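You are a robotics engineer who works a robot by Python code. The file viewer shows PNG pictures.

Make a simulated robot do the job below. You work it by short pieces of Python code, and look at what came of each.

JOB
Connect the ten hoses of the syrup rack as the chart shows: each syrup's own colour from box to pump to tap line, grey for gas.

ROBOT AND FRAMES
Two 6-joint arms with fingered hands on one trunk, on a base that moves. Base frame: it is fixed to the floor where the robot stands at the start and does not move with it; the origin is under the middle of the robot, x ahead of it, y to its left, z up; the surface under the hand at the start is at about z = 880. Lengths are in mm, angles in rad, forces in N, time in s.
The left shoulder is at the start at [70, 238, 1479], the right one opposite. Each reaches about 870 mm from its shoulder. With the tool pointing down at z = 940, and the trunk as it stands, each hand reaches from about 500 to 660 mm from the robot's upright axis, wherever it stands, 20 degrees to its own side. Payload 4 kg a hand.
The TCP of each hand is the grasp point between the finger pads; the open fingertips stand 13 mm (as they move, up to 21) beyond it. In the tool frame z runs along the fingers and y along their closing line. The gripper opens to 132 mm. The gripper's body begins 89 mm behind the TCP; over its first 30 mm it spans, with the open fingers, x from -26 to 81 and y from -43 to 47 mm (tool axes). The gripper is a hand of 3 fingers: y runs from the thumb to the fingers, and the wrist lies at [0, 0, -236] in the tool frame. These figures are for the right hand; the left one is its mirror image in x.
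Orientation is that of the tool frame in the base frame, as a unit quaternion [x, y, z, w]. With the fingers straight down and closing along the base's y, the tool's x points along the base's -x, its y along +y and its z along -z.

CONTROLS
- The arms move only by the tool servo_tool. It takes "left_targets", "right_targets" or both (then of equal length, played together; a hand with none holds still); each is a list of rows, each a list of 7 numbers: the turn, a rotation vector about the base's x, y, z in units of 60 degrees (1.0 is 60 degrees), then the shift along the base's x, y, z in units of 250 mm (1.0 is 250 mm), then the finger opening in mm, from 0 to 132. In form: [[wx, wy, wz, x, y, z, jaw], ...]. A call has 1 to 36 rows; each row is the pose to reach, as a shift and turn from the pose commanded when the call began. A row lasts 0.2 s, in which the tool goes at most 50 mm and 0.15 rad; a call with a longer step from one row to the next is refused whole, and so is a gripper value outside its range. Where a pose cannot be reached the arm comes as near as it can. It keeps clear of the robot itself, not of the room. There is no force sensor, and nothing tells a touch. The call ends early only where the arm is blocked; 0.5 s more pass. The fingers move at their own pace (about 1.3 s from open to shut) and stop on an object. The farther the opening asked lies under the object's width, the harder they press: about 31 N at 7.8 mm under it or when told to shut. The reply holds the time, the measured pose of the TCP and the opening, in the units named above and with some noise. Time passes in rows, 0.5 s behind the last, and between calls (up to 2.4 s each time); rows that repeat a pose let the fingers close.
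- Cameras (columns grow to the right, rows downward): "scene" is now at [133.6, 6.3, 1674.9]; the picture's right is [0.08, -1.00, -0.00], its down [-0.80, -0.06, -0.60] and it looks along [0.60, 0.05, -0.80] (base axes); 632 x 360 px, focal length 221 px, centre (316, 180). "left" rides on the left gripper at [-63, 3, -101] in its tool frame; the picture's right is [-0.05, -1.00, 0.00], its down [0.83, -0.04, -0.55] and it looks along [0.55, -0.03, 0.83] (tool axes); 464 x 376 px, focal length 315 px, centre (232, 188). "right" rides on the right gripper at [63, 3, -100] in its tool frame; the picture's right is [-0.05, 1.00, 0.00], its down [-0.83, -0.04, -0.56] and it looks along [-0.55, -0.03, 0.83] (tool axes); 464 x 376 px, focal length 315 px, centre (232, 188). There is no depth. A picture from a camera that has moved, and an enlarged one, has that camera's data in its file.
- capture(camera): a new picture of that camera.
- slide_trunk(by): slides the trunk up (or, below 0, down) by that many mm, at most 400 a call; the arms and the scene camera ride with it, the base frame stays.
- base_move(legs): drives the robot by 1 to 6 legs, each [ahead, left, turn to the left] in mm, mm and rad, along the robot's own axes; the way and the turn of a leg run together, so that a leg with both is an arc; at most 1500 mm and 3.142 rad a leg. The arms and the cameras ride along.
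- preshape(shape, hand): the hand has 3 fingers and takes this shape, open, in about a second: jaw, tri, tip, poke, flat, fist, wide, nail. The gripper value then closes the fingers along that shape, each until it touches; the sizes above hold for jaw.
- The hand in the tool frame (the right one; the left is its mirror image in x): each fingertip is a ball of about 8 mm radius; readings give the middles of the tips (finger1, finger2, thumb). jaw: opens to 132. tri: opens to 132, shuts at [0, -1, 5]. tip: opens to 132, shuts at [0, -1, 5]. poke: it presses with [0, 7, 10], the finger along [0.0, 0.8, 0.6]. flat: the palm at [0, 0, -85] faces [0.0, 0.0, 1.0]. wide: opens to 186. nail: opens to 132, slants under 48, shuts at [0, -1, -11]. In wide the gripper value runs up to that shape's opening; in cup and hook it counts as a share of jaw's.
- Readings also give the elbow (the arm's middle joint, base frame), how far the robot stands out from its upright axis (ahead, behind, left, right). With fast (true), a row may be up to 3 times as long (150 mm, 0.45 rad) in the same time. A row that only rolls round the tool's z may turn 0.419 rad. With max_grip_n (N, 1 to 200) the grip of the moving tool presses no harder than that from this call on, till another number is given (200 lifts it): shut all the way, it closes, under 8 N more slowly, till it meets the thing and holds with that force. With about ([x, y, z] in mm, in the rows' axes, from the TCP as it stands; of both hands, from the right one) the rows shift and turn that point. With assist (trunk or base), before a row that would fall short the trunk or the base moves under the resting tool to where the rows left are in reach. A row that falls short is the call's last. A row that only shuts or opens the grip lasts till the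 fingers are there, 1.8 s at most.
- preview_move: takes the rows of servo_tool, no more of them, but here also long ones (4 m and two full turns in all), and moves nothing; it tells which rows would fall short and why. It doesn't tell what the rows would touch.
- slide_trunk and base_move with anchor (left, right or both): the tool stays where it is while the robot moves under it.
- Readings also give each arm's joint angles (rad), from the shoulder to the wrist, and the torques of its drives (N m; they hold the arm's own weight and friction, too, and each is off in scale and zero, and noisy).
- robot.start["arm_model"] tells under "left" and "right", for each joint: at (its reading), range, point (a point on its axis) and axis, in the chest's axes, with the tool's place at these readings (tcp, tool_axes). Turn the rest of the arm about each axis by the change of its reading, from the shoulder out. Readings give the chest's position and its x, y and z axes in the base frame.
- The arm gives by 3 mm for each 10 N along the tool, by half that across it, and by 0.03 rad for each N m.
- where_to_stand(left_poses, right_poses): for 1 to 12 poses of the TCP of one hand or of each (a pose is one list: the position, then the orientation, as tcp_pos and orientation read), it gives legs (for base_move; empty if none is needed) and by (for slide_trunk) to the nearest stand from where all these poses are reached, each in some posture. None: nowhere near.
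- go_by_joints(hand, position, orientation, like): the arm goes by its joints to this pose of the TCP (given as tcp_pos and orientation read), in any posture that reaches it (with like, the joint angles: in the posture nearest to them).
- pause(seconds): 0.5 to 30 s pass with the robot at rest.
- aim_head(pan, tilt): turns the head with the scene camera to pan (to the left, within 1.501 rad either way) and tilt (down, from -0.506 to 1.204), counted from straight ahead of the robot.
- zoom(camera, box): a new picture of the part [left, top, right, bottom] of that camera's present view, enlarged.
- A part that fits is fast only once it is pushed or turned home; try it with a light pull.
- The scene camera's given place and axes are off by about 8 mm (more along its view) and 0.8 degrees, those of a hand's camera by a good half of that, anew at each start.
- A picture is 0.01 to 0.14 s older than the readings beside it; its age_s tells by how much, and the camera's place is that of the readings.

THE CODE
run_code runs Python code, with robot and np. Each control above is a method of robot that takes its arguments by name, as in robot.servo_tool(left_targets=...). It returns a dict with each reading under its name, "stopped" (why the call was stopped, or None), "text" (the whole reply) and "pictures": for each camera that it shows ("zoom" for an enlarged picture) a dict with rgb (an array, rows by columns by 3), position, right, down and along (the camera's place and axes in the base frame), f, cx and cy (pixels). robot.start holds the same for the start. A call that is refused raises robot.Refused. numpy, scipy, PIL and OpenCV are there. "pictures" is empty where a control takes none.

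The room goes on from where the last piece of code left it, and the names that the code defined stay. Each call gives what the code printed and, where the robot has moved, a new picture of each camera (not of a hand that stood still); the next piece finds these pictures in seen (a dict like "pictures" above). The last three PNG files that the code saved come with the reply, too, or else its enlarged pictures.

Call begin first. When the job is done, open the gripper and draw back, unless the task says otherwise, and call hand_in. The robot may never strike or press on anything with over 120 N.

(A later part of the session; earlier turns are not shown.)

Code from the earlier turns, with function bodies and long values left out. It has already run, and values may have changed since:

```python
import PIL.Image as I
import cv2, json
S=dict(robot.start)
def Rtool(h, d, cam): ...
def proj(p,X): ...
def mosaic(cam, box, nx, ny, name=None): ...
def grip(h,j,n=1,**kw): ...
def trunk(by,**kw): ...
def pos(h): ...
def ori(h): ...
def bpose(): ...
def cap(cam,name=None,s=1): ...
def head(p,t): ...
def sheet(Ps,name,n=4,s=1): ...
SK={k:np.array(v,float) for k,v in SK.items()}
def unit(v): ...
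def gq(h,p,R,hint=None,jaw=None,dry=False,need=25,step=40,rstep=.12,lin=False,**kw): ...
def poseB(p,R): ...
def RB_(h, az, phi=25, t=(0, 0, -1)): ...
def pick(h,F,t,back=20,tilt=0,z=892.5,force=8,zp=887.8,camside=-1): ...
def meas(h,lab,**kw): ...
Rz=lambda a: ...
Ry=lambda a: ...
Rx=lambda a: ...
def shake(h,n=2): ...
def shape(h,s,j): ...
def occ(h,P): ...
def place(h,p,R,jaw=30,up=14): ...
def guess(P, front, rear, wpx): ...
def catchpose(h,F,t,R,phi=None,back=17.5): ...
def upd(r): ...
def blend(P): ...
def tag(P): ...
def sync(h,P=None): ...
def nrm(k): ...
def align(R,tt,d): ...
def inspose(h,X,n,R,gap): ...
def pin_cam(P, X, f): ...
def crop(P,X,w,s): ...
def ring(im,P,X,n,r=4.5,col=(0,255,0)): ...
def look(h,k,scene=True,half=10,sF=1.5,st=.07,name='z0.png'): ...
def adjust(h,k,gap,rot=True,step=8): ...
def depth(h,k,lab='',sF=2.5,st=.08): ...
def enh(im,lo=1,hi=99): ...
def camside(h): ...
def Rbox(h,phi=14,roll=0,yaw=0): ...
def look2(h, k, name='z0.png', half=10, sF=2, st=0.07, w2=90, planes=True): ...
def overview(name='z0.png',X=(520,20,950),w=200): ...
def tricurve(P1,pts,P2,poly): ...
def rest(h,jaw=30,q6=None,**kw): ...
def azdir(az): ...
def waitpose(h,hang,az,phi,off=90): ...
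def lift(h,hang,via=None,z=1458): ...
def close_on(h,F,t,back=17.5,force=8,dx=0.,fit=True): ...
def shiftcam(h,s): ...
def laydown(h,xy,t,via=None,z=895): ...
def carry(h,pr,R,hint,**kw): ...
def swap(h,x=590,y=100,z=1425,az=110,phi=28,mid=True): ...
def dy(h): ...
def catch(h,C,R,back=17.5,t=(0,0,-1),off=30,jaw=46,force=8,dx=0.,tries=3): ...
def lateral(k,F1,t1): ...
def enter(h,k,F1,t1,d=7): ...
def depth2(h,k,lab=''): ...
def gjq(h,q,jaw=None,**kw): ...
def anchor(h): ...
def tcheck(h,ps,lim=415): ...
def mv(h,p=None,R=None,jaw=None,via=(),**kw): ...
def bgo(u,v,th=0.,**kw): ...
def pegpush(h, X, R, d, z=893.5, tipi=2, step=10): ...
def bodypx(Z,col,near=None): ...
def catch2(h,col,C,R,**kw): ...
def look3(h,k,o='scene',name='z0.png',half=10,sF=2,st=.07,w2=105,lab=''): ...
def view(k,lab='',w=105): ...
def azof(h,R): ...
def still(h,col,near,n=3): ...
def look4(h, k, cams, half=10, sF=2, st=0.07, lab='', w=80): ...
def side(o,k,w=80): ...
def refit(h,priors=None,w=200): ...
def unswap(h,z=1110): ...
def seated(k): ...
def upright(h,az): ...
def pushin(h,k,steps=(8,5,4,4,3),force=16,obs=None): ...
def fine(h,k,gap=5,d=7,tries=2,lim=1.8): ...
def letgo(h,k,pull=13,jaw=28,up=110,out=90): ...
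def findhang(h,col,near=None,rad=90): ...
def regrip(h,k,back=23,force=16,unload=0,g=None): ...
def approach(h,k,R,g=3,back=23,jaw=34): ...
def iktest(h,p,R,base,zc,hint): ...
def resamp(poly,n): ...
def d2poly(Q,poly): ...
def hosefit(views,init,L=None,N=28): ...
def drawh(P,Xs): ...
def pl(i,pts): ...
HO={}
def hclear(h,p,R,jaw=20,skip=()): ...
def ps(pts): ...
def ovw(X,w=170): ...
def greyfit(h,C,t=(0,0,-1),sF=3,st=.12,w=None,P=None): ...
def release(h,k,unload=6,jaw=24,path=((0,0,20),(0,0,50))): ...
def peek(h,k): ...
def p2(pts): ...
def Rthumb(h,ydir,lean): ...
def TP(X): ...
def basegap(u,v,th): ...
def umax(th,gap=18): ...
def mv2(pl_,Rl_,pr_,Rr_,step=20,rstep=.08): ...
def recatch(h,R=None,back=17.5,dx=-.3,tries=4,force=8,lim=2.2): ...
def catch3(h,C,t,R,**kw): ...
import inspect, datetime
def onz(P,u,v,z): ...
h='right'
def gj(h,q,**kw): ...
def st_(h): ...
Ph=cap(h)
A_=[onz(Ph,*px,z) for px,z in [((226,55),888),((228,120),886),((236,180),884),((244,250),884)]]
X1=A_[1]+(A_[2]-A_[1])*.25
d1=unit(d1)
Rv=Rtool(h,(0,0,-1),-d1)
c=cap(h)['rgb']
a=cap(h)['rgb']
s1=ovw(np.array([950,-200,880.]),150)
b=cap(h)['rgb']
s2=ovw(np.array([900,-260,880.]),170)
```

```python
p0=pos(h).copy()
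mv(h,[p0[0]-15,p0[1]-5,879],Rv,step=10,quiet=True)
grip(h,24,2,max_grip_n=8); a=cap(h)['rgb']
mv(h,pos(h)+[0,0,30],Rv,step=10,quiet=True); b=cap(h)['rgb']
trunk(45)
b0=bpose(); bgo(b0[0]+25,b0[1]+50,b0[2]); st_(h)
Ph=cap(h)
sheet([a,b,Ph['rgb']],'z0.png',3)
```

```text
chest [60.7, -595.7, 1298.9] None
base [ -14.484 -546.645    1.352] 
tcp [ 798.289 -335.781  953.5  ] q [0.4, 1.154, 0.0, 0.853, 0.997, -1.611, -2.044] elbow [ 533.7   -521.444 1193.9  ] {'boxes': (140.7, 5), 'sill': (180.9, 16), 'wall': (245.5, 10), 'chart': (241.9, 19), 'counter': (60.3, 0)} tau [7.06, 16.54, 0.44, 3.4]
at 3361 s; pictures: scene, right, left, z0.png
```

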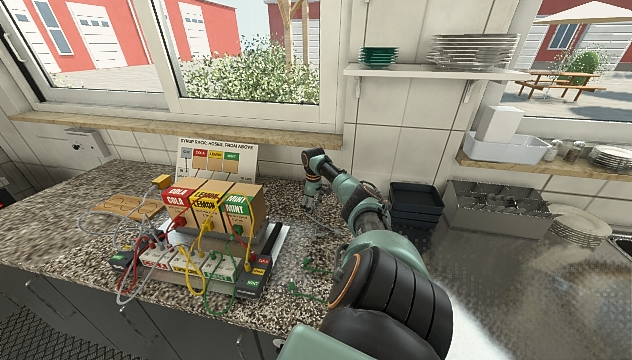

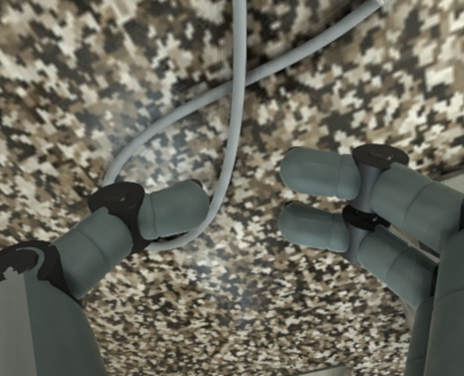

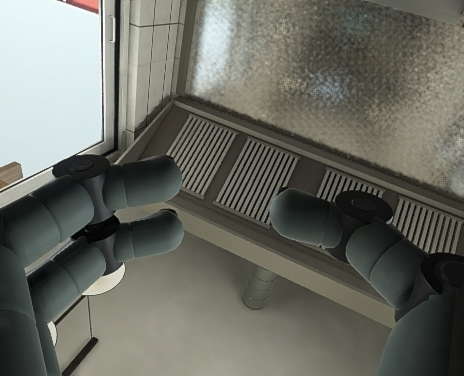

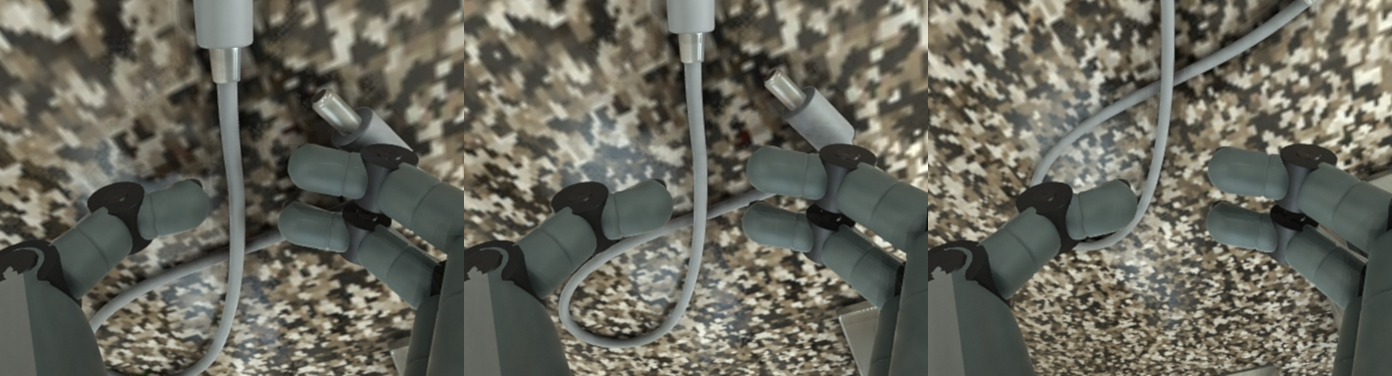

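```python
A_=np.array([onz(Ph,*px,z) for px,z in [((240,0),888),((239,80),890),((235,130),888),((227,170),886),((213,210),884),((195,233),883)]])
fer=p0+[-15,-5,0]-38*d1; fer[2]=888
print(fer); print(A_); print(np.linalg.norm(A_[0]-fer)+np.r_[0,np.cumsum(np.linalg.norm(np.diff(A_,axis=0),axis=1))])
print([onz(Ph,*px,883) for px in [(200,100),(150,133),(110,175)]])
```

```text
[ 757.527 -421.842  888.   ]
[[ 774.62  -387.735  888.   ]
 [ 789.901 -356.198  890.   ]
 [ 803.912 -331.556  888.   ]
 [ 820.224 -308.875  886.   ]
 [ 843.533 -283.446  884.   ]
 [ 865.619 -269.658  883.   ]]
[ 38.151  73.251 101.668 129.677 164.232 190.287]
[array([ 814.645, -353.989,  883.   ]), array([ 850.772, -349.467,  883.   ]), array([ 890.396, -336.242,  883.   ])]
at 3361 s; pictures: none, as the robot has not moved
```

```python
X1=np.array([823,-306,886.]); d1=unit([0.63,0.78,0]); Rv=Rtool(h,(0,0,-1),-d1)
b0=bpose(); bgo(b0[0]+22,b0[1]+25,b0[2]); trunk(-40)
mv(h,[X1[0],X1[1],900],Rv,step=10,quiet=True); st_(h); Pa=cap(h)
im=Pa['rgb'].copy()
for s in (-20,0,20):
    u_,v_=proj(Pa,X1+s*d1); cv2.circle(im,(int(u_),int(v_)),2,(255,0,255),-1)
print(np.array(Ph['position']),np.array(Pa['position']))
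sheet([im],'z0.png',1)
```

```text
base [   6.243 -528.098    1.353] 
chest [94.6, -515.9, 1260.0] None
tcp [ 823.339 -305.89   899.9  ] q [0.536, 1.082, 0.0, 0.717, 0.866, -1.607, -1.841] elbow [ 551.547 -472.105 1146.7  ] {'boxes': (108.3, 5), 'sill': (149.3, 16), 'wall': (224.3, 16), 'chart': (218.6, 19), 'counter': (6.9, 1)} tau [7.5, 15.2, 0.43, 4.13]
[ 772.621 -396.892 1054.344] [ 782.66  -356.731 1001.677]
at 3364 s; pictures: scene, right, left, z0.png
```

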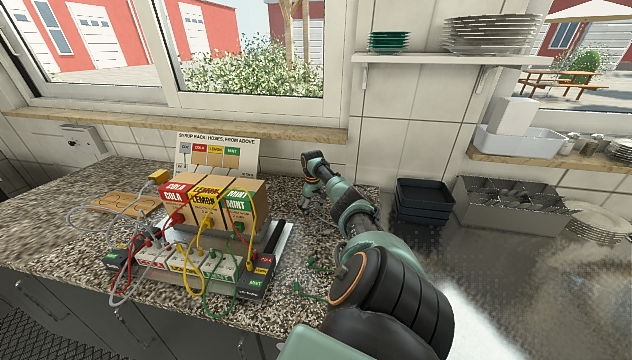

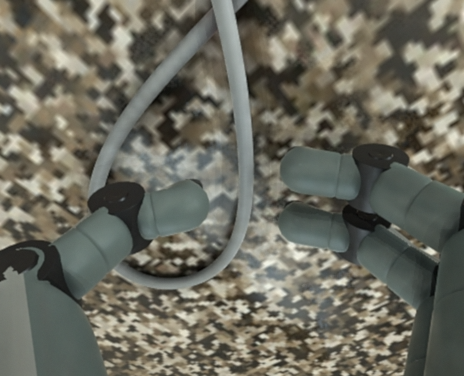

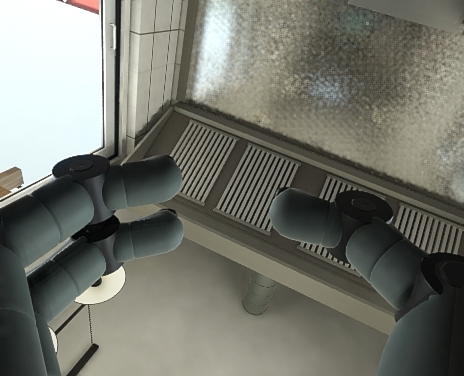

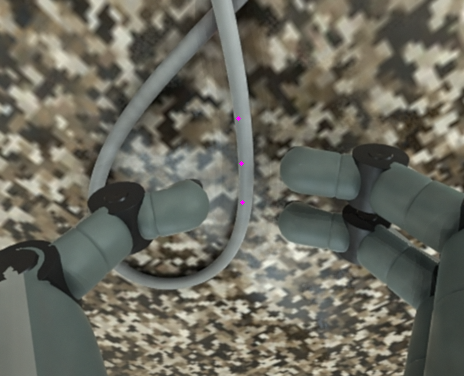

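```python
X1=X1+[-.8,.6,0]
mv(h,[X1[0],X1[1],877.5],Rv,step=6,quiet=True); a=cap(h)['rgb']
grip(h,0,2,max_grip_n=6); print(S[h+'_finger_gap'],S[h+'_fingertips'])
mv(h,pos(h)+[0,0,24],Rv,step=8,quiet=True); b=cap(h)['rgb']; print(S[h+'_finger_gap'],S[h+'_fingertips'])
trunk(100); c=cap(h)['rgb']
sheet([a,b,c,ovw(np.array([820,-330,930.]),130)],'z0.png',4)
```

```text
0.1 [[12.3, 6.3, -10.1], [-12.1, 5.3, -10.2], [-0.1, -13.3, -10.3]]
0.1 [[12.3, 6.3, -10.1], [-11.8, 7.5, -10.1], [-0.3, -12.5, -11.0]]
chest [95.2, -514.5, 1360.7] None
at 3372 s; pictures: scene, right, left
```

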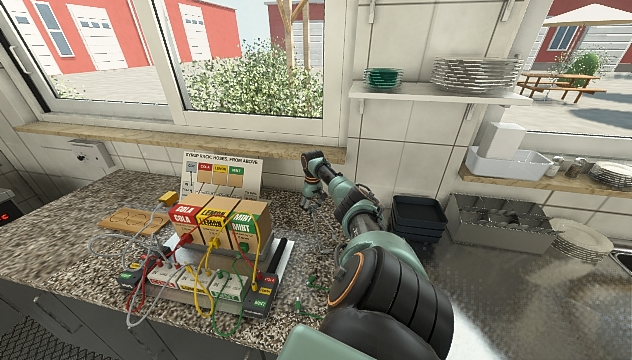

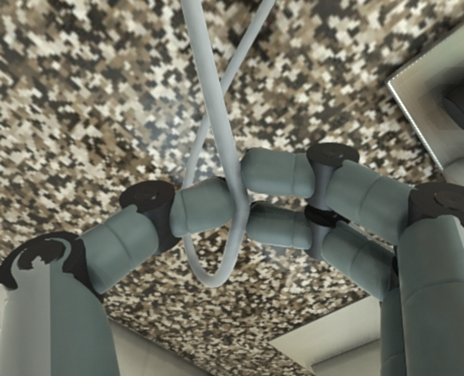

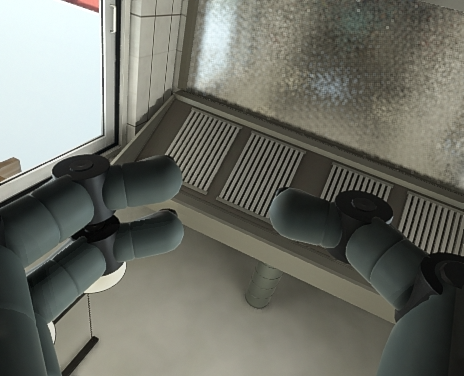

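```python
print(S['trunk travel left (down, up)'])
trunk(115); st_(h)
mv(h,pos(h)+[0,0,50],step=15,quiet=True); st_(h)
b0=bpose(); bgo(b0[0]-100,b0[1]-20,b0[2]); st_(h)
for B in ((-60,-430,.9),(-10,-320,.45),(30,-200,0)):
    print(B,basegap(*B),iktest(h,pos(h),ori(h),B,1476,S[h+'_joint angles']))
sheet([cap(h)['rgb'],ovw(pos(h)-[0,0,150],170)],'z0.png',2)
```

```text
[-806.0, 134.0]
chest [95.1, -514.3, 1473.2] None
tcp [ 822.303 -306.022 1115.4  ] q [0.476, 1.108, 0.0, 0.773, 0.925, -1.6, -1.808] elbow [ 552.715 -481.525 1361.   ] {'boxes': (131.6, 5), 'sill': (157.6, 10), 'wall': (227.1, 16), 'chart': (222.7, 5), 'counter': (222.3, 0)} tau [7.92, 16.29, 0.44, 3.9]
tcp [ 822.945 -307.041 1167.2  ] q [0.487, 1.176, 0.0, 0.859, 0.97, -1.698, -1.768] elbow [ 562.515 -494.511 1378.   ] {'boxes': (164.5, 5), 'sill': (166.7, 10), 'wall': (226.2, 16), 'chart': (228.2, 5), 'counter': (274.2, 0)} tau [7.32, 16.09, 0.42, 3.8]
base [ -94.416 -543.27     1.35 ] 
tcp [ 718.653 -328.198 1168.1  ] q [0.49, 1.175, 0.0, 0.857, 0.967, -1.698, -1.768] elbow [ 460.87  -510.736 1378.8  ] {'boxes': (171.4, 3), 'sill': (267.8, 10), 'wall': (331.5, 16), 'chart': (278.1, 5), 'counter': (275.0, 0)} tau [7.71, 15.58, 0.53, 3.38]
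(-60, -430, 0.9) (128, -377, -750) (array([ 0.84,  0.64,  0.  ,  0.99,  0.44, -1.9 , -1.91]), np.float64(0.0), array([ 449., -478., 1327.]))
(-10, -320, 0.45) (90, -316, -619) (array([ 0.98,  0.16,  0.  ,  0.93,  0.1 , -1.91, -2.11]), np.float64(0.0), array([ 428., -431., 1326.]))
(30, -200, 0) (105, -232, -418) (array([ 1.24, -0.18,  0.  ,  0.43, -0.05, -1.67, -2.3 ]), np.float64(0.0), array([ 405., -381., 1402.]))
at 3382 s; pictures: scene, right, left, z0.png
```

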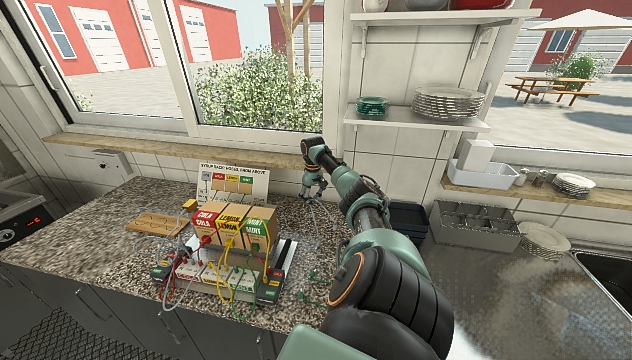

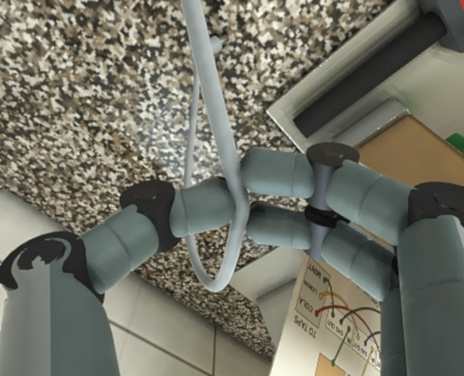

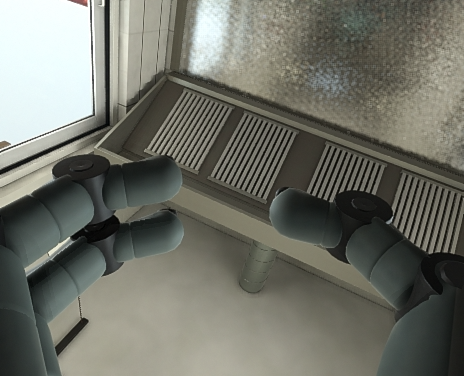

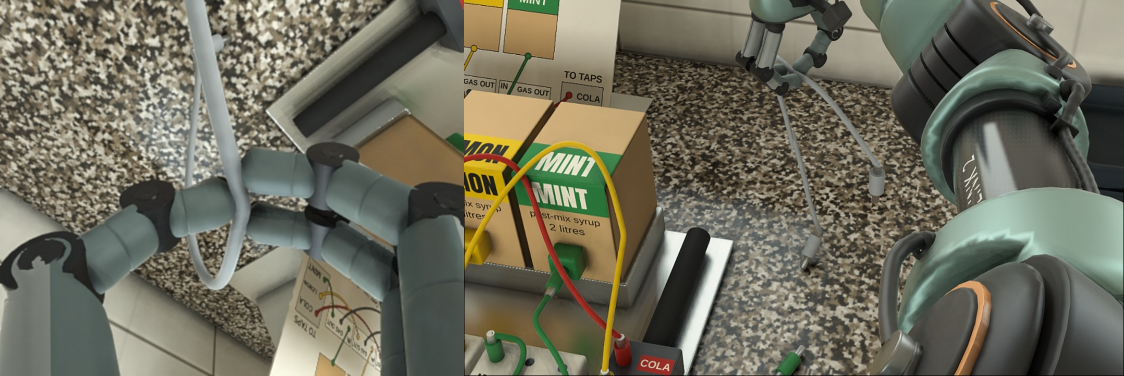

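```python
for B in ((-60,-430,.9),(-10,-320,.45),(50,-210,0)):
    bgo(*B,anchor='right'); st_(h)
head(0,.954)
print(S[h+'_finger_gap'],S[h+'_fingertips'])
sheet([cap(h)['rgb'],ovw(pos(h)-[0,0,150],170)],'z0.png',2)
```

```text
base [ -56.67  -428.613    0.892] 
tcp [ 723.29  -330.186 1165.8  ] q [0.833, 0.642, 0.0, 1.009, 0.452, -1.911, -1.908] elbow [ 452.679 -483.825 1321.2  ] {'boxes': (172.0, 3), 'sill': (262.5, 10), 'wall': (325.3, 16), 'chart': (277.4, 5), 'counter': (272.8, 0)} tau [13.7, 7.5, 0.44, 5.63]
base [  -8.271 -322.421    0.46 ] 
tcp [ 721.875 -324.679 1167.1  ] q [0.984, 0.171, 0.0, 0.934, 0.11, -1.923, -2.107] elbow [ 433.617 -430.875 1325.2  ] {'boxes': (168.0, 3), 'sill': (264.1, 10), 'wall': (326.2, 16), 'chart': (273.2, 5), 'counter': (274.1, 0)} tau [18.15, 1.67, 0.45, 5.57]
base [  45.208 -208.862   -0.009] 
tcp [ 722.516 -322.049 1167.1  ] q [1.108, -0.211, 0.0, 0.688, -0.087, -1.805, -2.29] elbow [ 412.024 -380.342 1359.2  ] {'boxes': (165.8, 3), 'sill': (263.5, 10), 'wall': (325.4, 16), 'chart': (270.5, 5), 'counter': (274.1, 0)} tau [18.91, -1.38, 0.44, 5.67]
0.1 [[12.3, 6.3, -10.1], [-11.8, 7.5, -10.1], [-0.3, -12.5, -11.0]]
at 3397 s; pictures: scene, right, left, z0.png
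```

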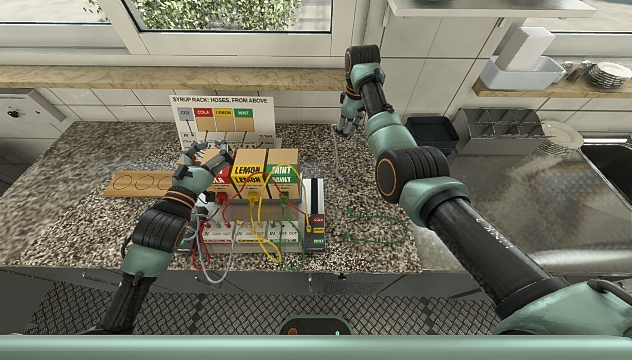

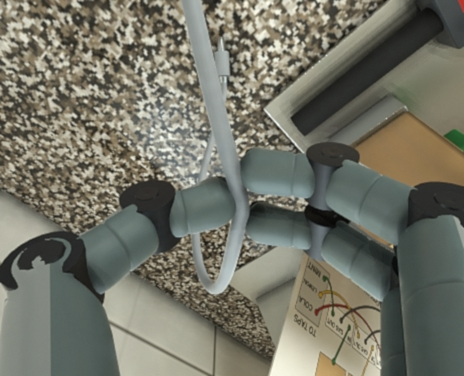

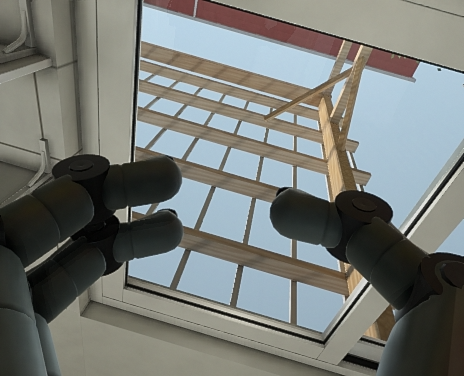

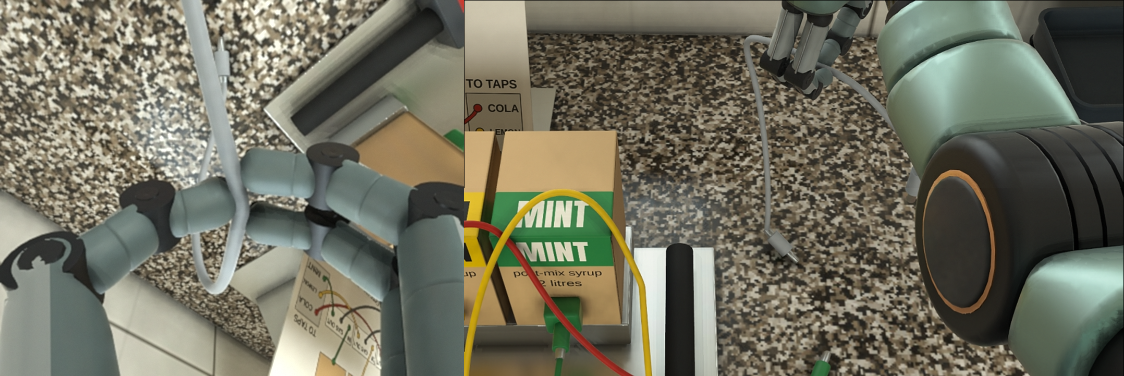

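```python
Rh=Rtool('right',(0,1,-.15),(-1,0,0))
for hint in ([.6,.1,0,1.5,1.5,-1.5,-1],[.6,.1,0,1.5,-1.5,1.5,2]):
    gq('right',[640,-290,1400],Rh,hint=hint,dry=True,lin=True)
mv('right',[680,-322,1230],step=15,quiet=True); st_('right')
gq('right',[640,-290,1400],Rh,hint=[.6,.1,0,1.5,1.5,-1.5,-1],lin=True,step=25,rstep=.1)
bgo(-120,-175,0); st_('right')
print(S[h+'_finger_gap'],S[h+'_fingertips'])
sheet([cap(h)['rgb'],ovw(pos(h)-[0,0,200],200)],'z0.png',2)
```

```text
right q1 [ 0.808  0.192  0.     1.372  1.639 -1.695 -0.968] rows 18 clear (47.9, 'shelf', 16) hands 287.9 min [ 640.    -320.165 1178.745] max [ 718.437 -290.    1400.   ]
right q1 [ 0.808  0.193  0.     1.373 -1.503  1.695  2.173] rows 49 clear (77.4, 'shelf', 16) hands 183.2 min [ 640.    -321.118 1171.758] max [ 720.914 -290.    1400.   ]
Traceback (most recent call last):
  File "code431", line 4, in <module>
    mv('right',[680,-322,1230],step=15,quiet=True); st_('right')
    ~~^^^^^^^^^^^^^^^^^^^^^^^^^^^^^^^^^^^^^^^^^^^^
  File "code125", line 14, in mv
    tcheck(h,[np.array(w[0],float) for w in list(via)+[(p,)] if w[0] is not None]+[pos(h)]); return _mv0(h,p,R,jaw,via=via,**kw)
                                                                                                    ~~~~^^^^^^^^^^^^^^^^^^^^^^^^
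  File "code19", line 38, in mv
    if 'every row is in reach' not in t: raise Short(t.split('\n')[0])
                                         ^^^^^^^^^^^^^^^^^^^^^^^^^^^^^
Short: right hand would fall short: row 5, 6 (row 5: joint 5 at its end (1 is at the shoulder); short by 14.0 mm and 0.0 rad; no clear posture reaches the last pose from here; it does with the base 318.0 mm ahead and 318.0 to the left and the trunk moved by -300.0; it does with the tool turned by [0.07, -0.244, 0.0] rad about the base axes; with assist the robot looks for a place from which the rows are in reach)
at 3397 s; pictures: scene
```

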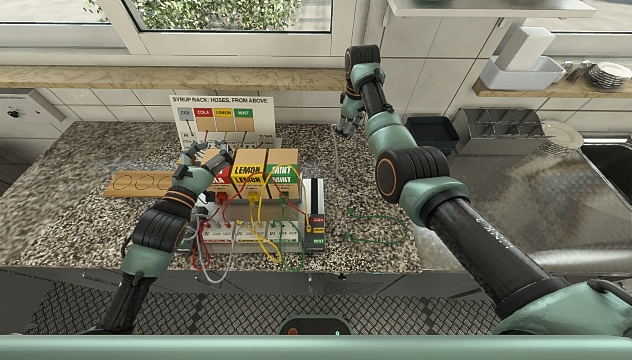

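```python
gq('right',[630,-280,1400],Rh,hint=[.8,.2,0,1.4,1.6,-1.7,-1],lin=True,step=25,rstep=.1)
bgo(-120,-175,0); st_('right')
print(S[h+'_finger_gap'],S[h+'_fingertips'])
sheet([cap(h)['rgb'],ovw(pos(h)-[0,0,200],200)],'z0.png',2)
```

```text
right [ 628.901 -281.522 1398.6  ] q [ 0.766  0.18   0.     1.457  1.627 -1.681 -0.93 ] gap 0.1
base [-118.654 -174.987    0.009] 
tcp [ 459.712 -241.894 1399.9  ] q [0.766, 0.18, 0.0, 1.456, 1.63, -1.682, -0.932] elbow [ 190.969 -464.678 1269.1  ] {'boxes': (335.2, 10), 'sill': (568.8, 19), 'wall': (577.3, 19), 'chart': (462.4, 1), 'counter': (365.5, 23)} tau [15.8, 1.03, 0.44, 4.86]
0.1 [[12.3, 6.3, -10.1], [-11.8, 7.5, -10.1], [0.7, -11.2, -10.7]]
at 3408 s; pictures: scene, right, left, z0.png
```

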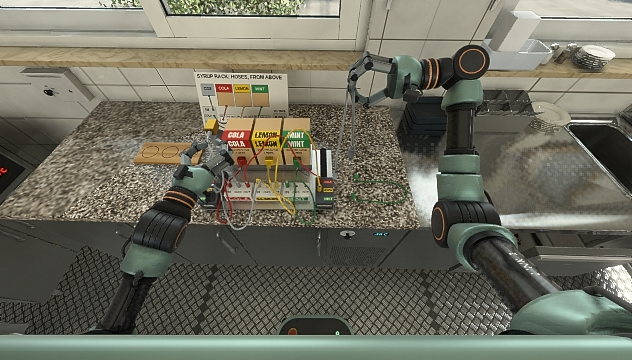

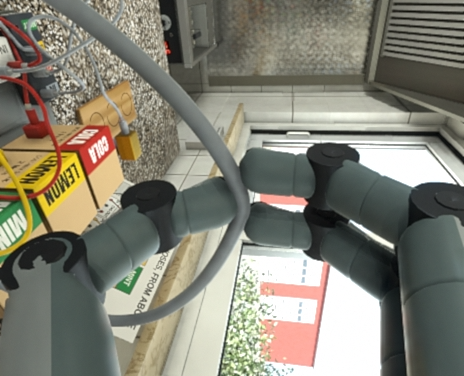

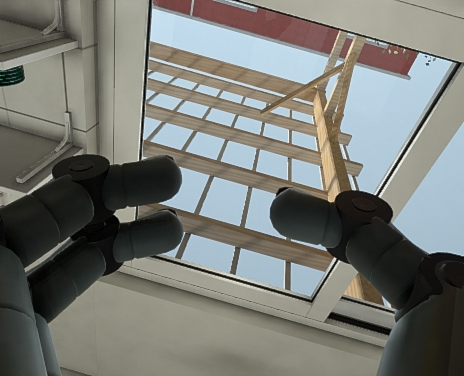

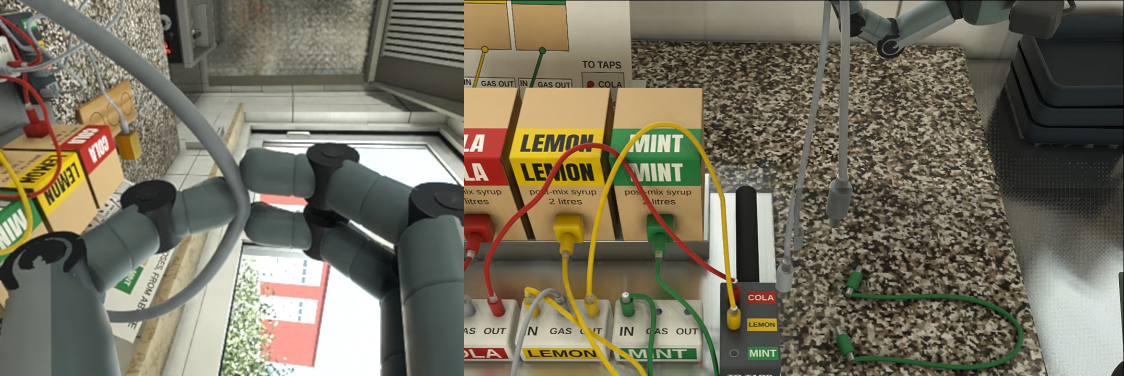

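```python
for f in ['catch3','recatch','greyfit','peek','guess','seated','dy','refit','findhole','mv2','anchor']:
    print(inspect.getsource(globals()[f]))
shape('left','jaw',36)
Rl=RB_('left',115,32)
gq('left',[480,-80,1090],Rl,hint=[.2,.1,0,1.5,.3,-1.3,-2.5],dry=True)
gq('left',[480,-80,1090],Rl,hint=[.2,.1,0,1.5,.3,-1.3,2.5],dry=True)
```

```text
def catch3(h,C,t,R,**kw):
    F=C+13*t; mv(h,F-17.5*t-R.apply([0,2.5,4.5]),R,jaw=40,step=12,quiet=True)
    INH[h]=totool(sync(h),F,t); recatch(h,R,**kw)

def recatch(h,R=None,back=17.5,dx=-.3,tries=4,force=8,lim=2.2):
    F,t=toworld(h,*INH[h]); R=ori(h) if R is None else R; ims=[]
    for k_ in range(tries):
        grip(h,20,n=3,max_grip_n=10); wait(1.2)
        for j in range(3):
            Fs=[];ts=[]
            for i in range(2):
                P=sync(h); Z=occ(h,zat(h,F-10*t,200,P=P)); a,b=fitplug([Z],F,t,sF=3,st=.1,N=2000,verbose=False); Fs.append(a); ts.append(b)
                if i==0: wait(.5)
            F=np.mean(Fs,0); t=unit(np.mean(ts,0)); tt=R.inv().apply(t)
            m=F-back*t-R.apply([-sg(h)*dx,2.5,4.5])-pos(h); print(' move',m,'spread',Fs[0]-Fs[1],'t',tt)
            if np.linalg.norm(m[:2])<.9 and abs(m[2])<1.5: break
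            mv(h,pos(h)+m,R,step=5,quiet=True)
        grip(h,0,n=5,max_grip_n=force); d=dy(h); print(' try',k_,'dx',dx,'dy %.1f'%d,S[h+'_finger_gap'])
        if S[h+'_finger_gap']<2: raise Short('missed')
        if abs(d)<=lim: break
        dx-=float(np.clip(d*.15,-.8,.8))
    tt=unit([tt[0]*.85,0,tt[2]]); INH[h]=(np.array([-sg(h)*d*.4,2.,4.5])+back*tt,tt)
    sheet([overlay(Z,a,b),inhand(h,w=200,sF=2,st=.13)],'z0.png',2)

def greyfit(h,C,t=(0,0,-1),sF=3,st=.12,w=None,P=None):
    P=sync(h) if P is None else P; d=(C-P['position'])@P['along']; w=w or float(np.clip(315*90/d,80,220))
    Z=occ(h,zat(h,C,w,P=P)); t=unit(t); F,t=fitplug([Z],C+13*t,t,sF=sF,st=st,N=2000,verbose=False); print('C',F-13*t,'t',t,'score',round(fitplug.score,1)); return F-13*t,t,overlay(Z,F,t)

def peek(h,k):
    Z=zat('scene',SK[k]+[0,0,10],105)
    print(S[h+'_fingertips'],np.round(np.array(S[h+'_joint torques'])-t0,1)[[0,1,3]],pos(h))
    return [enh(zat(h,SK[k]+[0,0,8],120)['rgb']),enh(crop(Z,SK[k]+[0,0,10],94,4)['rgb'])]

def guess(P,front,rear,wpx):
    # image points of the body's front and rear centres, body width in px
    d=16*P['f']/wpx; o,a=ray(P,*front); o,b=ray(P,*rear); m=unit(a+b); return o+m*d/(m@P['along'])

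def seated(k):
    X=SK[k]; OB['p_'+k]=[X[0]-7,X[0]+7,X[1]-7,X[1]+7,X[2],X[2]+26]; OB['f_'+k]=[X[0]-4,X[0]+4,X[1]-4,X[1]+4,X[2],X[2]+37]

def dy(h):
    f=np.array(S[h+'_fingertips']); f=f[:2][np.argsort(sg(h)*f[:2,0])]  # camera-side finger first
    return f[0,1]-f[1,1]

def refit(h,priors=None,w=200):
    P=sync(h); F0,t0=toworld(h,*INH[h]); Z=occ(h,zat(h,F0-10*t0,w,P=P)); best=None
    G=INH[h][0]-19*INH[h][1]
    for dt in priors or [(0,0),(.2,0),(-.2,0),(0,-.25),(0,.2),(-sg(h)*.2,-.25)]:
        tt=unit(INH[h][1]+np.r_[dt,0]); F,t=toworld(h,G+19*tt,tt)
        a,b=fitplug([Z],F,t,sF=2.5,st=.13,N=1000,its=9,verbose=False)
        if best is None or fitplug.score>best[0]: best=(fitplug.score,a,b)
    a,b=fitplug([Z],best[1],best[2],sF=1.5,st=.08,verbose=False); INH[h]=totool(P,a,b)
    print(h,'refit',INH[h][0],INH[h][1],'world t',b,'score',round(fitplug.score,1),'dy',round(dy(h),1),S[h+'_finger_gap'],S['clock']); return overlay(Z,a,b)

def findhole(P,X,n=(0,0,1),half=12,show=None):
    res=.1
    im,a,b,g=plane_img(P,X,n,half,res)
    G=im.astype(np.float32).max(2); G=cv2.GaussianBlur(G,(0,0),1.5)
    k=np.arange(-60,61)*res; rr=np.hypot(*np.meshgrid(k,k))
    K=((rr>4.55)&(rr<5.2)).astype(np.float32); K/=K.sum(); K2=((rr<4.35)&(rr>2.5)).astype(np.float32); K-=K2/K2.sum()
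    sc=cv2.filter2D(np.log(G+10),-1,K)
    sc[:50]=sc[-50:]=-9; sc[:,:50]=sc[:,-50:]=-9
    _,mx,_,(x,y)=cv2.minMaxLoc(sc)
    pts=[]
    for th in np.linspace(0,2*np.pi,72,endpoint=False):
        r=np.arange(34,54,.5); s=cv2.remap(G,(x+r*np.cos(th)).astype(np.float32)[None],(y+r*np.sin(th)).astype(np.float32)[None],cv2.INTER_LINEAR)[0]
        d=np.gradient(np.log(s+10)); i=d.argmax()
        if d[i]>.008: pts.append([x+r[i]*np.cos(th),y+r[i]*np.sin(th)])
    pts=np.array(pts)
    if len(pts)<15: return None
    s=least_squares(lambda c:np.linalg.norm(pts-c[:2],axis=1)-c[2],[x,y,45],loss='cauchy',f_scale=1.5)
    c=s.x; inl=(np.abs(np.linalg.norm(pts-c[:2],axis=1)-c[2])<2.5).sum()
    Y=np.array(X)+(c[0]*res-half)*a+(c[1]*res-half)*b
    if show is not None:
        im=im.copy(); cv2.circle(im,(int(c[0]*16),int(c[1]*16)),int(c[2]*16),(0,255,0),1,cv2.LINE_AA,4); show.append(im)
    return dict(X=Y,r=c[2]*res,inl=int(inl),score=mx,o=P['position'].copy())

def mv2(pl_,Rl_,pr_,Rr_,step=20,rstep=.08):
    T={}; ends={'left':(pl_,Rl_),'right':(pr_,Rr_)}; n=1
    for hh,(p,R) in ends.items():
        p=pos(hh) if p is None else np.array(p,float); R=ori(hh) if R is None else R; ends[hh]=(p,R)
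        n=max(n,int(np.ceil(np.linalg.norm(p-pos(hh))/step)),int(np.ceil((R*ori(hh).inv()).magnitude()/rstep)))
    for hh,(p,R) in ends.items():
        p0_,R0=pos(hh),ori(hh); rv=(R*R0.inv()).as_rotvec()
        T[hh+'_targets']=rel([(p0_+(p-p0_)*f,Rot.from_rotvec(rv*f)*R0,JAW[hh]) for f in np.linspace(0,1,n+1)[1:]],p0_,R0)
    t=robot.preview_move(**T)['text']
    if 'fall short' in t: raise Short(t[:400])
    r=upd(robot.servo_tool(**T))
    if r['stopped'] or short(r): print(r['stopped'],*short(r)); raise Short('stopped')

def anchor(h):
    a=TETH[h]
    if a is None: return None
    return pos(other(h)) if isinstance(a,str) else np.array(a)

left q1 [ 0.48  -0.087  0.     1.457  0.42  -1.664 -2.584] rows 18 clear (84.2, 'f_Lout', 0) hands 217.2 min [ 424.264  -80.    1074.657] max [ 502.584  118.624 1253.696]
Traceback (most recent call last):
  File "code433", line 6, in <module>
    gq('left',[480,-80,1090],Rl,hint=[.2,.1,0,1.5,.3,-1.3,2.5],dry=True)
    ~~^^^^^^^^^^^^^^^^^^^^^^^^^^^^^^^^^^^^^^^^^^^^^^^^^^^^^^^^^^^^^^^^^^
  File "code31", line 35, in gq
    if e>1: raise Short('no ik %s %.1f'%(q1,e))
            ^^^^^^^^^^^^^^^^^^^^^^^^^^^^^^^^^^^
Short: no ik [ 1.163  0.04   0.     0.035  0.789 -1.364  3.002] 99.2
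at 3416 s; pictures: scene, left
```

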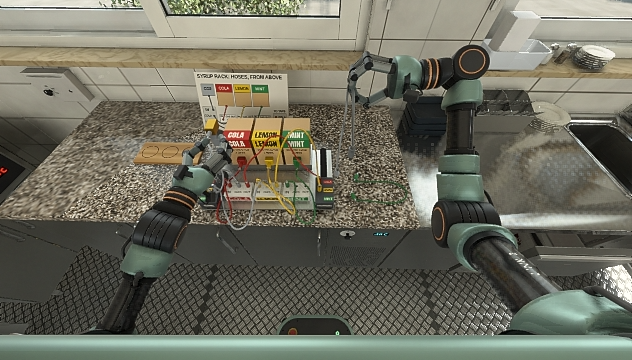

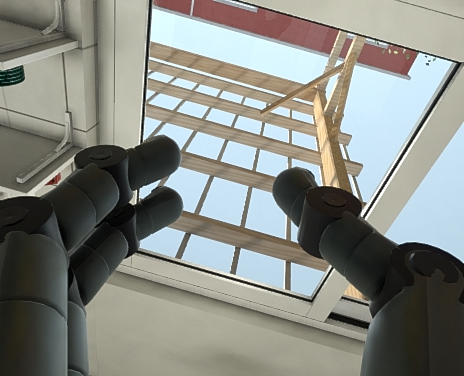

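```python
Ps=overview('z1.png',X=(470,-30,950),w=120)
h='left'; k='Mgas'; n=nrm(k)
gq('left',[470,-80,1090],Rl,hint=[.48,-.09,0,1.46,.42,-1.66,-2.58],lin=True)
Pl=mosaic('left',[0,0,464,376],2,2,'z0.png')
```

```text
Traceback (most recent call last):
  File "code434", line 3, in <module>
    gq('left',[470,-80,1090],Rl,hint=[.48,-.09,0,1.46,.42,-1.66,-2.58],lin=True)
    ~~^^^^^^^^^^^^^^^^^^^^^^^^^^^^^^^^^^^^^^^^^^^^^^^^^^^^^^^^^^^^^^^^^^^^^^^^^^
  File "code31", line 51, in gq
    return mv(h,via=[(a,b,j) for a,b,_ in W[:-1]],p=p,R=R,jaw=j,step=49,rstep=.149,**kw)
  File "code125", line 14, in mv
    tcheck(h,[np.array(w[0],float) for w in list(via)+[(p,)] if w[0] is not None]+[pos(h)]); return _mv0(h,p,R,jaw,via=via,**kw)
                                                                                                    ~~~~^^^^^^^^^^^^^^^^^^^^^^^^
  File "code19", line 38, in mv
    if 'every row is in reach' not in t: raise Short(t.split('\n')[0])
                                         ^^^^^^^^^^^^^^^^^^^^^^^^^^^^^
Short: left hand would fall short: row 5, 6, 7, 8, 9, 10, 11, 12, 13 (row 5: the arm would meet the robot's body; short by 16.0 mm and 0.087 rad; another posture of the arm reaches the last pose; with assist the robot looks for a place from which the rows are in reach)
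at 3418 s; pictures: scene, z1.png
```

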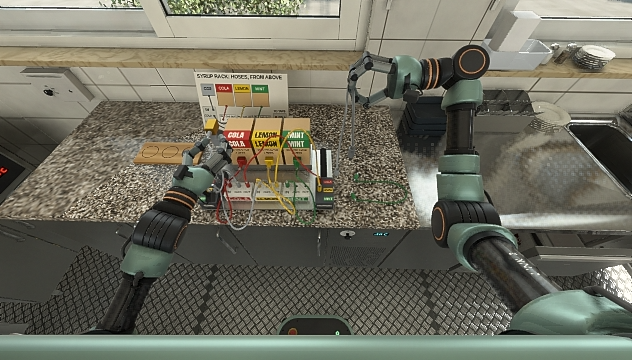

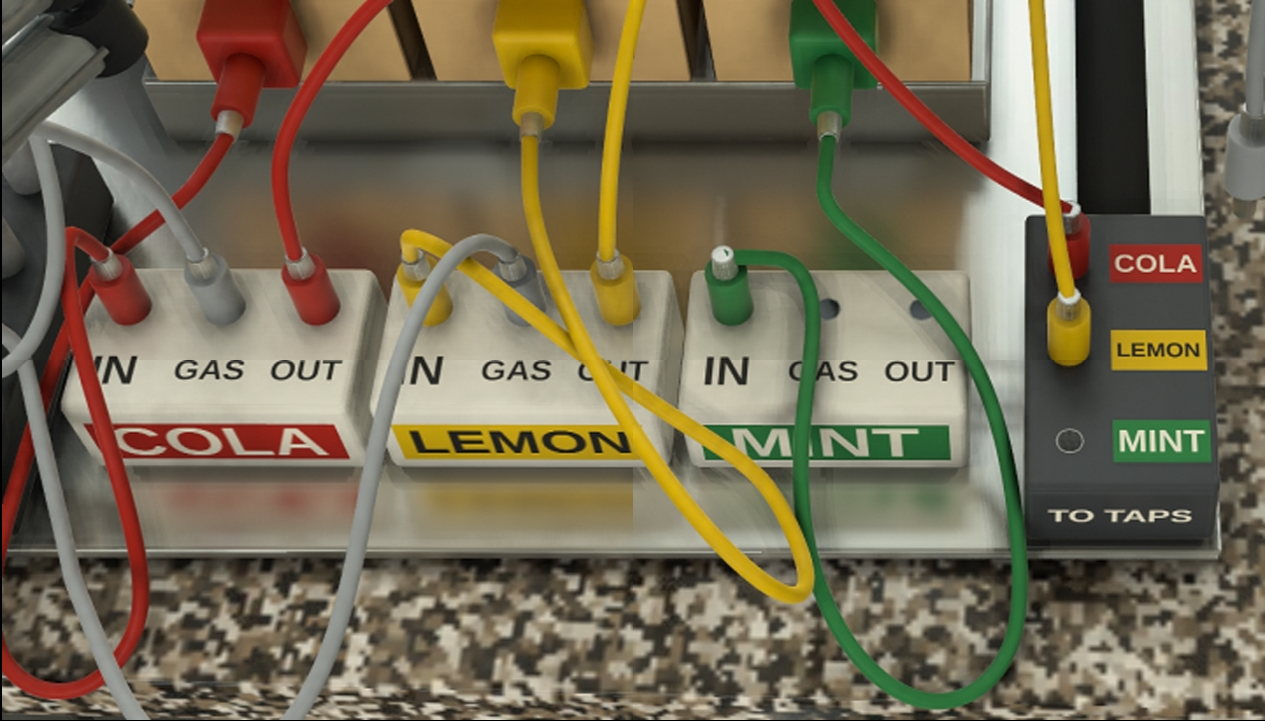

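```python
bgo(-120,-200,0)
gq('left',[470,-80,1090],Rl,hint=[.48,-.09,0,1.46,.42,-1.66,-2.58])
Pl=mosaic('left',[0,0,464,376],2,2,'z0.png')
```

```text
base [-120.804 -199.467   -0.003] 
left [ 471.327  -77.165 1088.7  ] q [ 0.445  0.     0.     1.518  0.51  -1.689 -2.573] gap 35.6
at 3427 s; pictures: scene, right, left, z0.png
```

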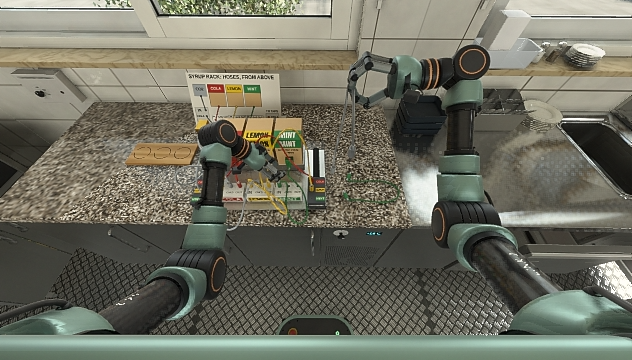

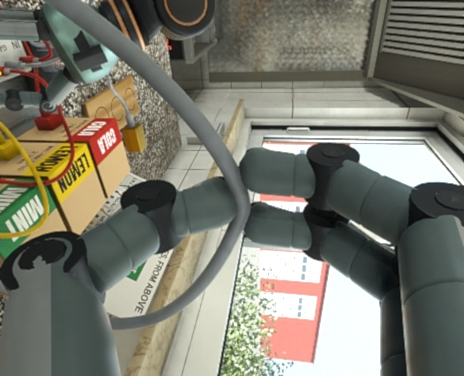

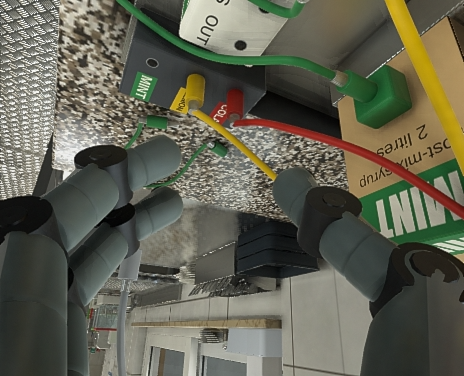

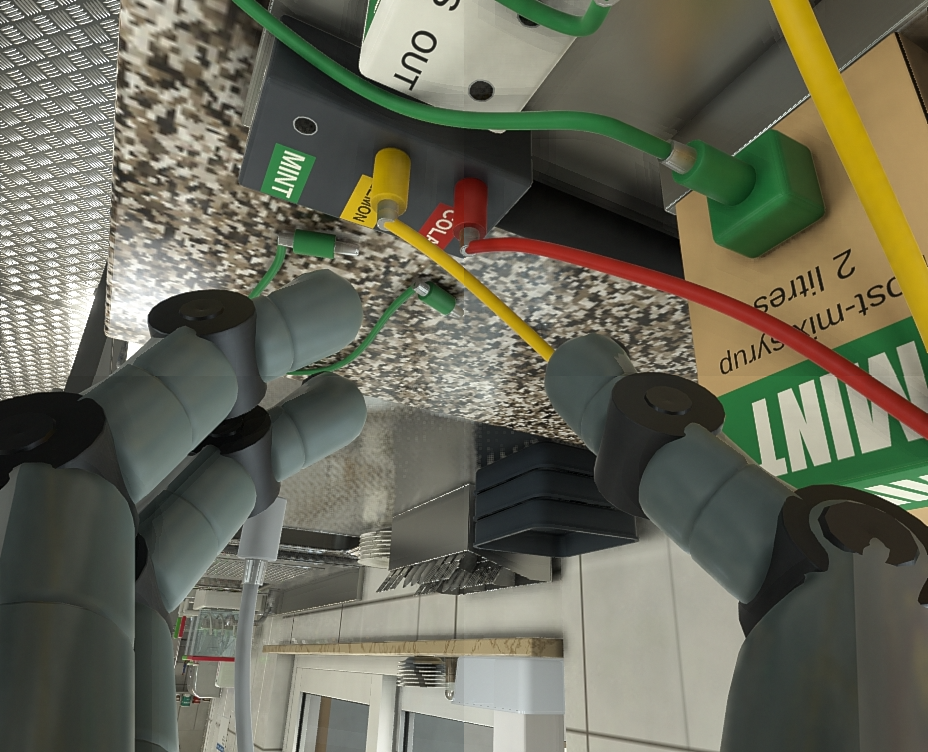

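```python
mv('left',[440,10,1105],RB_('left',115,8),jaw=100,step=20,quiet=True)
Pl=mosaic('left',[0,0,464,376],2,2,'z0.png'); print(Pl['rgb'].shape,Ps['rgb'].shape)
im=Ps['rgb'].copy(); im2=Pl['rgb'].copy()
for k_,X in HO.items():
    for I_,P_ in ((im,Ps),(im2,Pl)):
        for u_,v_ in proj(P_,X): 
            if abs(u_)<3000 and abs(v_)<3000: cv2.circle(I_,(int(u_),int(v_)),2,(255,0,255),-1)
I.fromarray(im).save('z1.png'); I.fromarray(im2).save('z0.png')
```

```text
(752, 928, 3) (721, 1265, 3)
at 3432 s; pictures: scene, left, z1.png, z0.png
```

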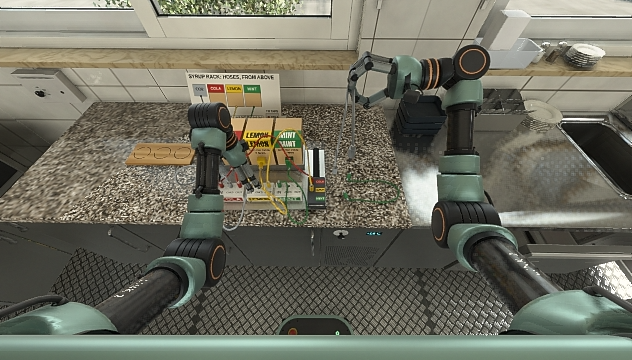

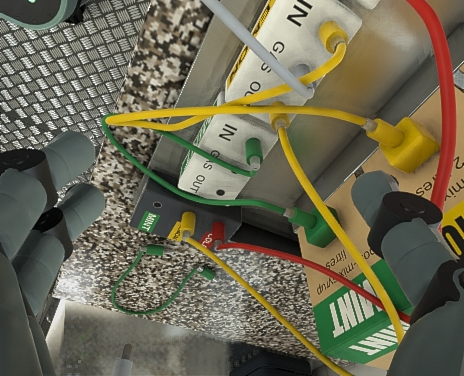

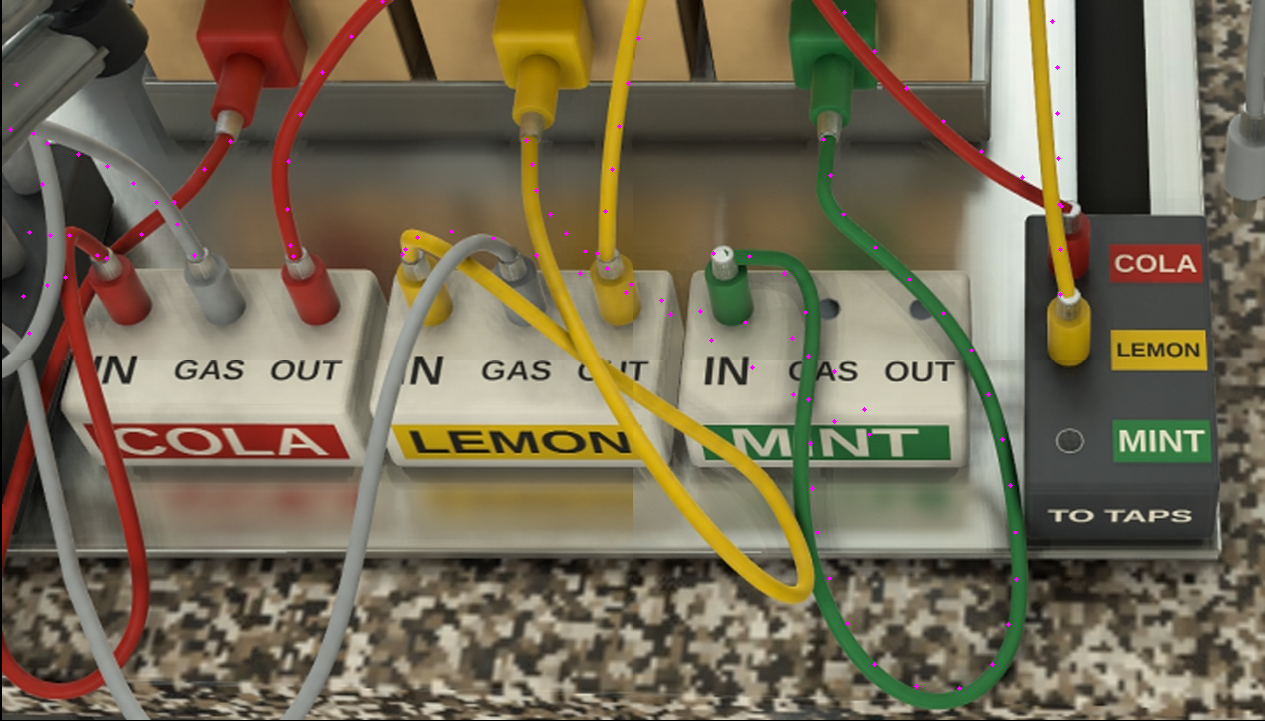

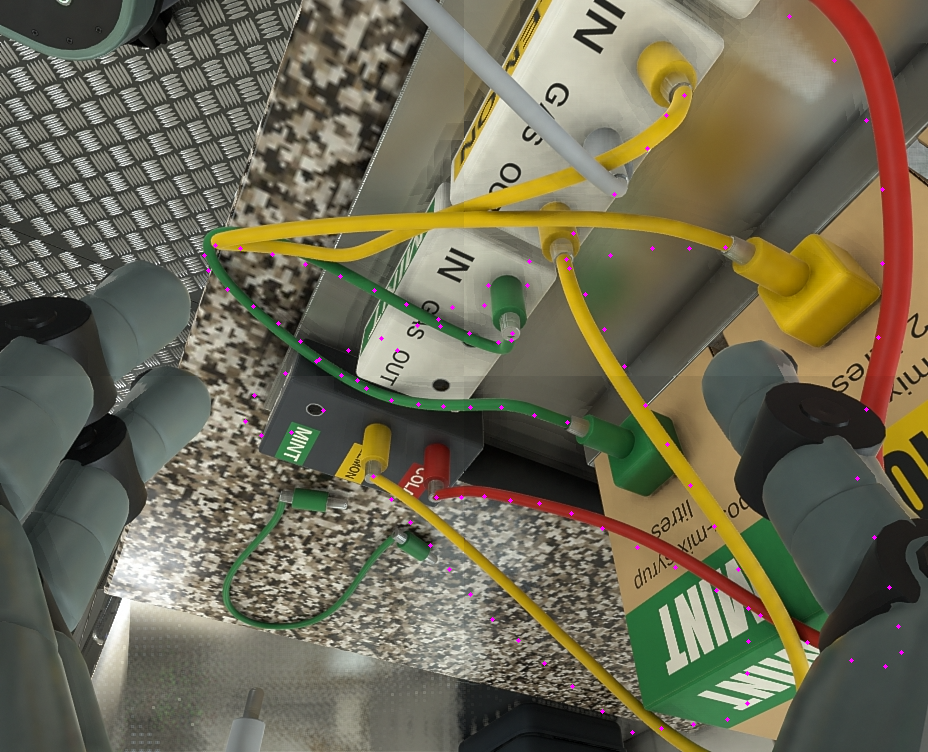

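```python
def top(k): return SK[k]+nrm(k)*37
print(HO['yL'][[0,-1]],HO['nM'][[0,-1]])
yS=[(414,250),(412,237),(440,248),(500,290),(575,350),(660,410),(745,462),(790,520),(806,575),(788,596),(745,565),(680,490),(620,405),(570,320),(538,235),(528,175),(530,140)]
yH=[(682,95),(670,122),(620,155),(540,185),(450,210),(385,240),(345,257),(280,248),(222,240),(290,228),(400,219),(520,217),(620,222),(690,232),(728,243)]
init=np.array([top('Lin'),[490,45,990],[460,0,990],[420,-70,975],[380,-90,985],[430,-30,1000],[500,5,990],SK['bL']+nrm('bL')*37])
HO['yL']=hosefit([(Ps,np.array(yS,float)),(Pl,np.array(yH,float))],init)
nS=[(728,256),(780,259),(806,278),(812,330),(802,430),(803,520),(830,610),(885,680),(940,702),(995,675),(1020,590),(1010,470),(975,360),(915,280),(840,225),(824,180),(828,140)]
nH=[(512,335),(497,347),(450,333),(380,300),(310,262),(250,240),(213,235),(212,258),(250,310),(310,360),(390,398),(460,406),(520,406),(570,424)]
init=HO['nM'] if np.linalg.norm(HO['nM'][0]-top('Min'))<30 else HO['nM'][::-1]
HO['nM']=hosefit([(Ps,np.array(nS,float)),(Pl,np.array(nH,float))],init)
gl=tricurve(Pl,[(600,180),(560,148),(500,90),(450,40),(415,5)],Ps,[(512,255),(495,240),(465,250),(425,295),(390,380),(365,500),(345,610),(300,710)])
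yt=tricurve(Pl,[(570,280),(600,350),(650,425),(720,530)],Ps,[(610,250),(612,170),(622,80),(637,0)])
print(np.round(HO['yL'])); print(np.round(HO['nM']))
```

```text
[[558.  18. 968.]
 [503.  56. 970.]] [[559. -96. 968.]
 [504. -59. 970.]]
len 453.0 rms 0.6
len 482.0 rms 0.6
(600, 180) [484.414  26.053 997.052] 0.09
(560, 148) [ 464.121   31.275 1006.149] 0.08
(500, 90) [ 439.965   37.048 1005.668] 0.14
(450, 40) [ 422.084   40.849 1001.842] 0.01
(415, 5) [410.09   42.865 996.042] 0.12
(570, 280) [508.289 -20.981 975.148] 0.06
(600, 350) [ 520.484  -25.847 1007.787] 0.06
(650, 425) [ 541.968  -31.247 1032.716] 0.05
(720, 530) [ 557.457  -36.052 1063.338] 8.8
[[503.  56. 971.]
 [499.  44. 980.]
 [492.  30. 979.]
 [484.  16. 973.]
 [477.   3. 965.]
 [470. -10. 957.]
 [463. -23. 948.]
 [456. -37. 941.]
 [449. -51. 935.]
 [441. -66. 932.]
 [431. -79. 929.]
 [418. -89. 926.]
 [402. -95. 925.]
 [387. -97. 930.]
 [379. -91. 942.]
 [385. -79. 952.]
 [396. -67. 957.]
 [408. -56. 961.]
 [421. -46. 963.]
 [434. -35. 966.]
 [448. -26. 968.]
 [463. -17. 970.]
 [477.  -8. 971.]
 [493.  -1. 970.]
 [508.   5. 969.]
 [524.  11. 967.]
 [540.  16. 967.]
 [557.  18. 969.]]
[[ 504.  -59.  970.]
 [ 511.  -71.  959.]
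 [ 514.  -84.  948.]
 [ 502.  -93.  939.]
 [ 484.  -94.  938.]
 [ 466.  -93.  938.]
 [ 448.  -93.  937.]
 [ 430.  -93.  933.]
 [ 413.  -95.  927.]
 [ 397. -100.  921.]
 [ 384. -108.  912.]
 [ 372. -118.  902.]
 [ 365. -131.  892.]
 [ 366. -147.  884.]
 [ 376. -161.  881.]
 [ 391. -169.  886.]
 [ 407. -172.  893.]
 [ 423. -171.  902.]
 [ 438. -169.  911.]
 [ 454. -165.  919.]
 [ 469. -160.  926.]
 [ 484. -153.  935.]
 [ 496. -142.  942.]
 [ 506. -130.  951.]
 [ 514. -117.  959.]
 [ 525. -103.  965.]
 [ 541.  -97.  967.]
 [ 559.  -96.  968.]]
at 3432 s; pictures: none, as the robot has not moved
```

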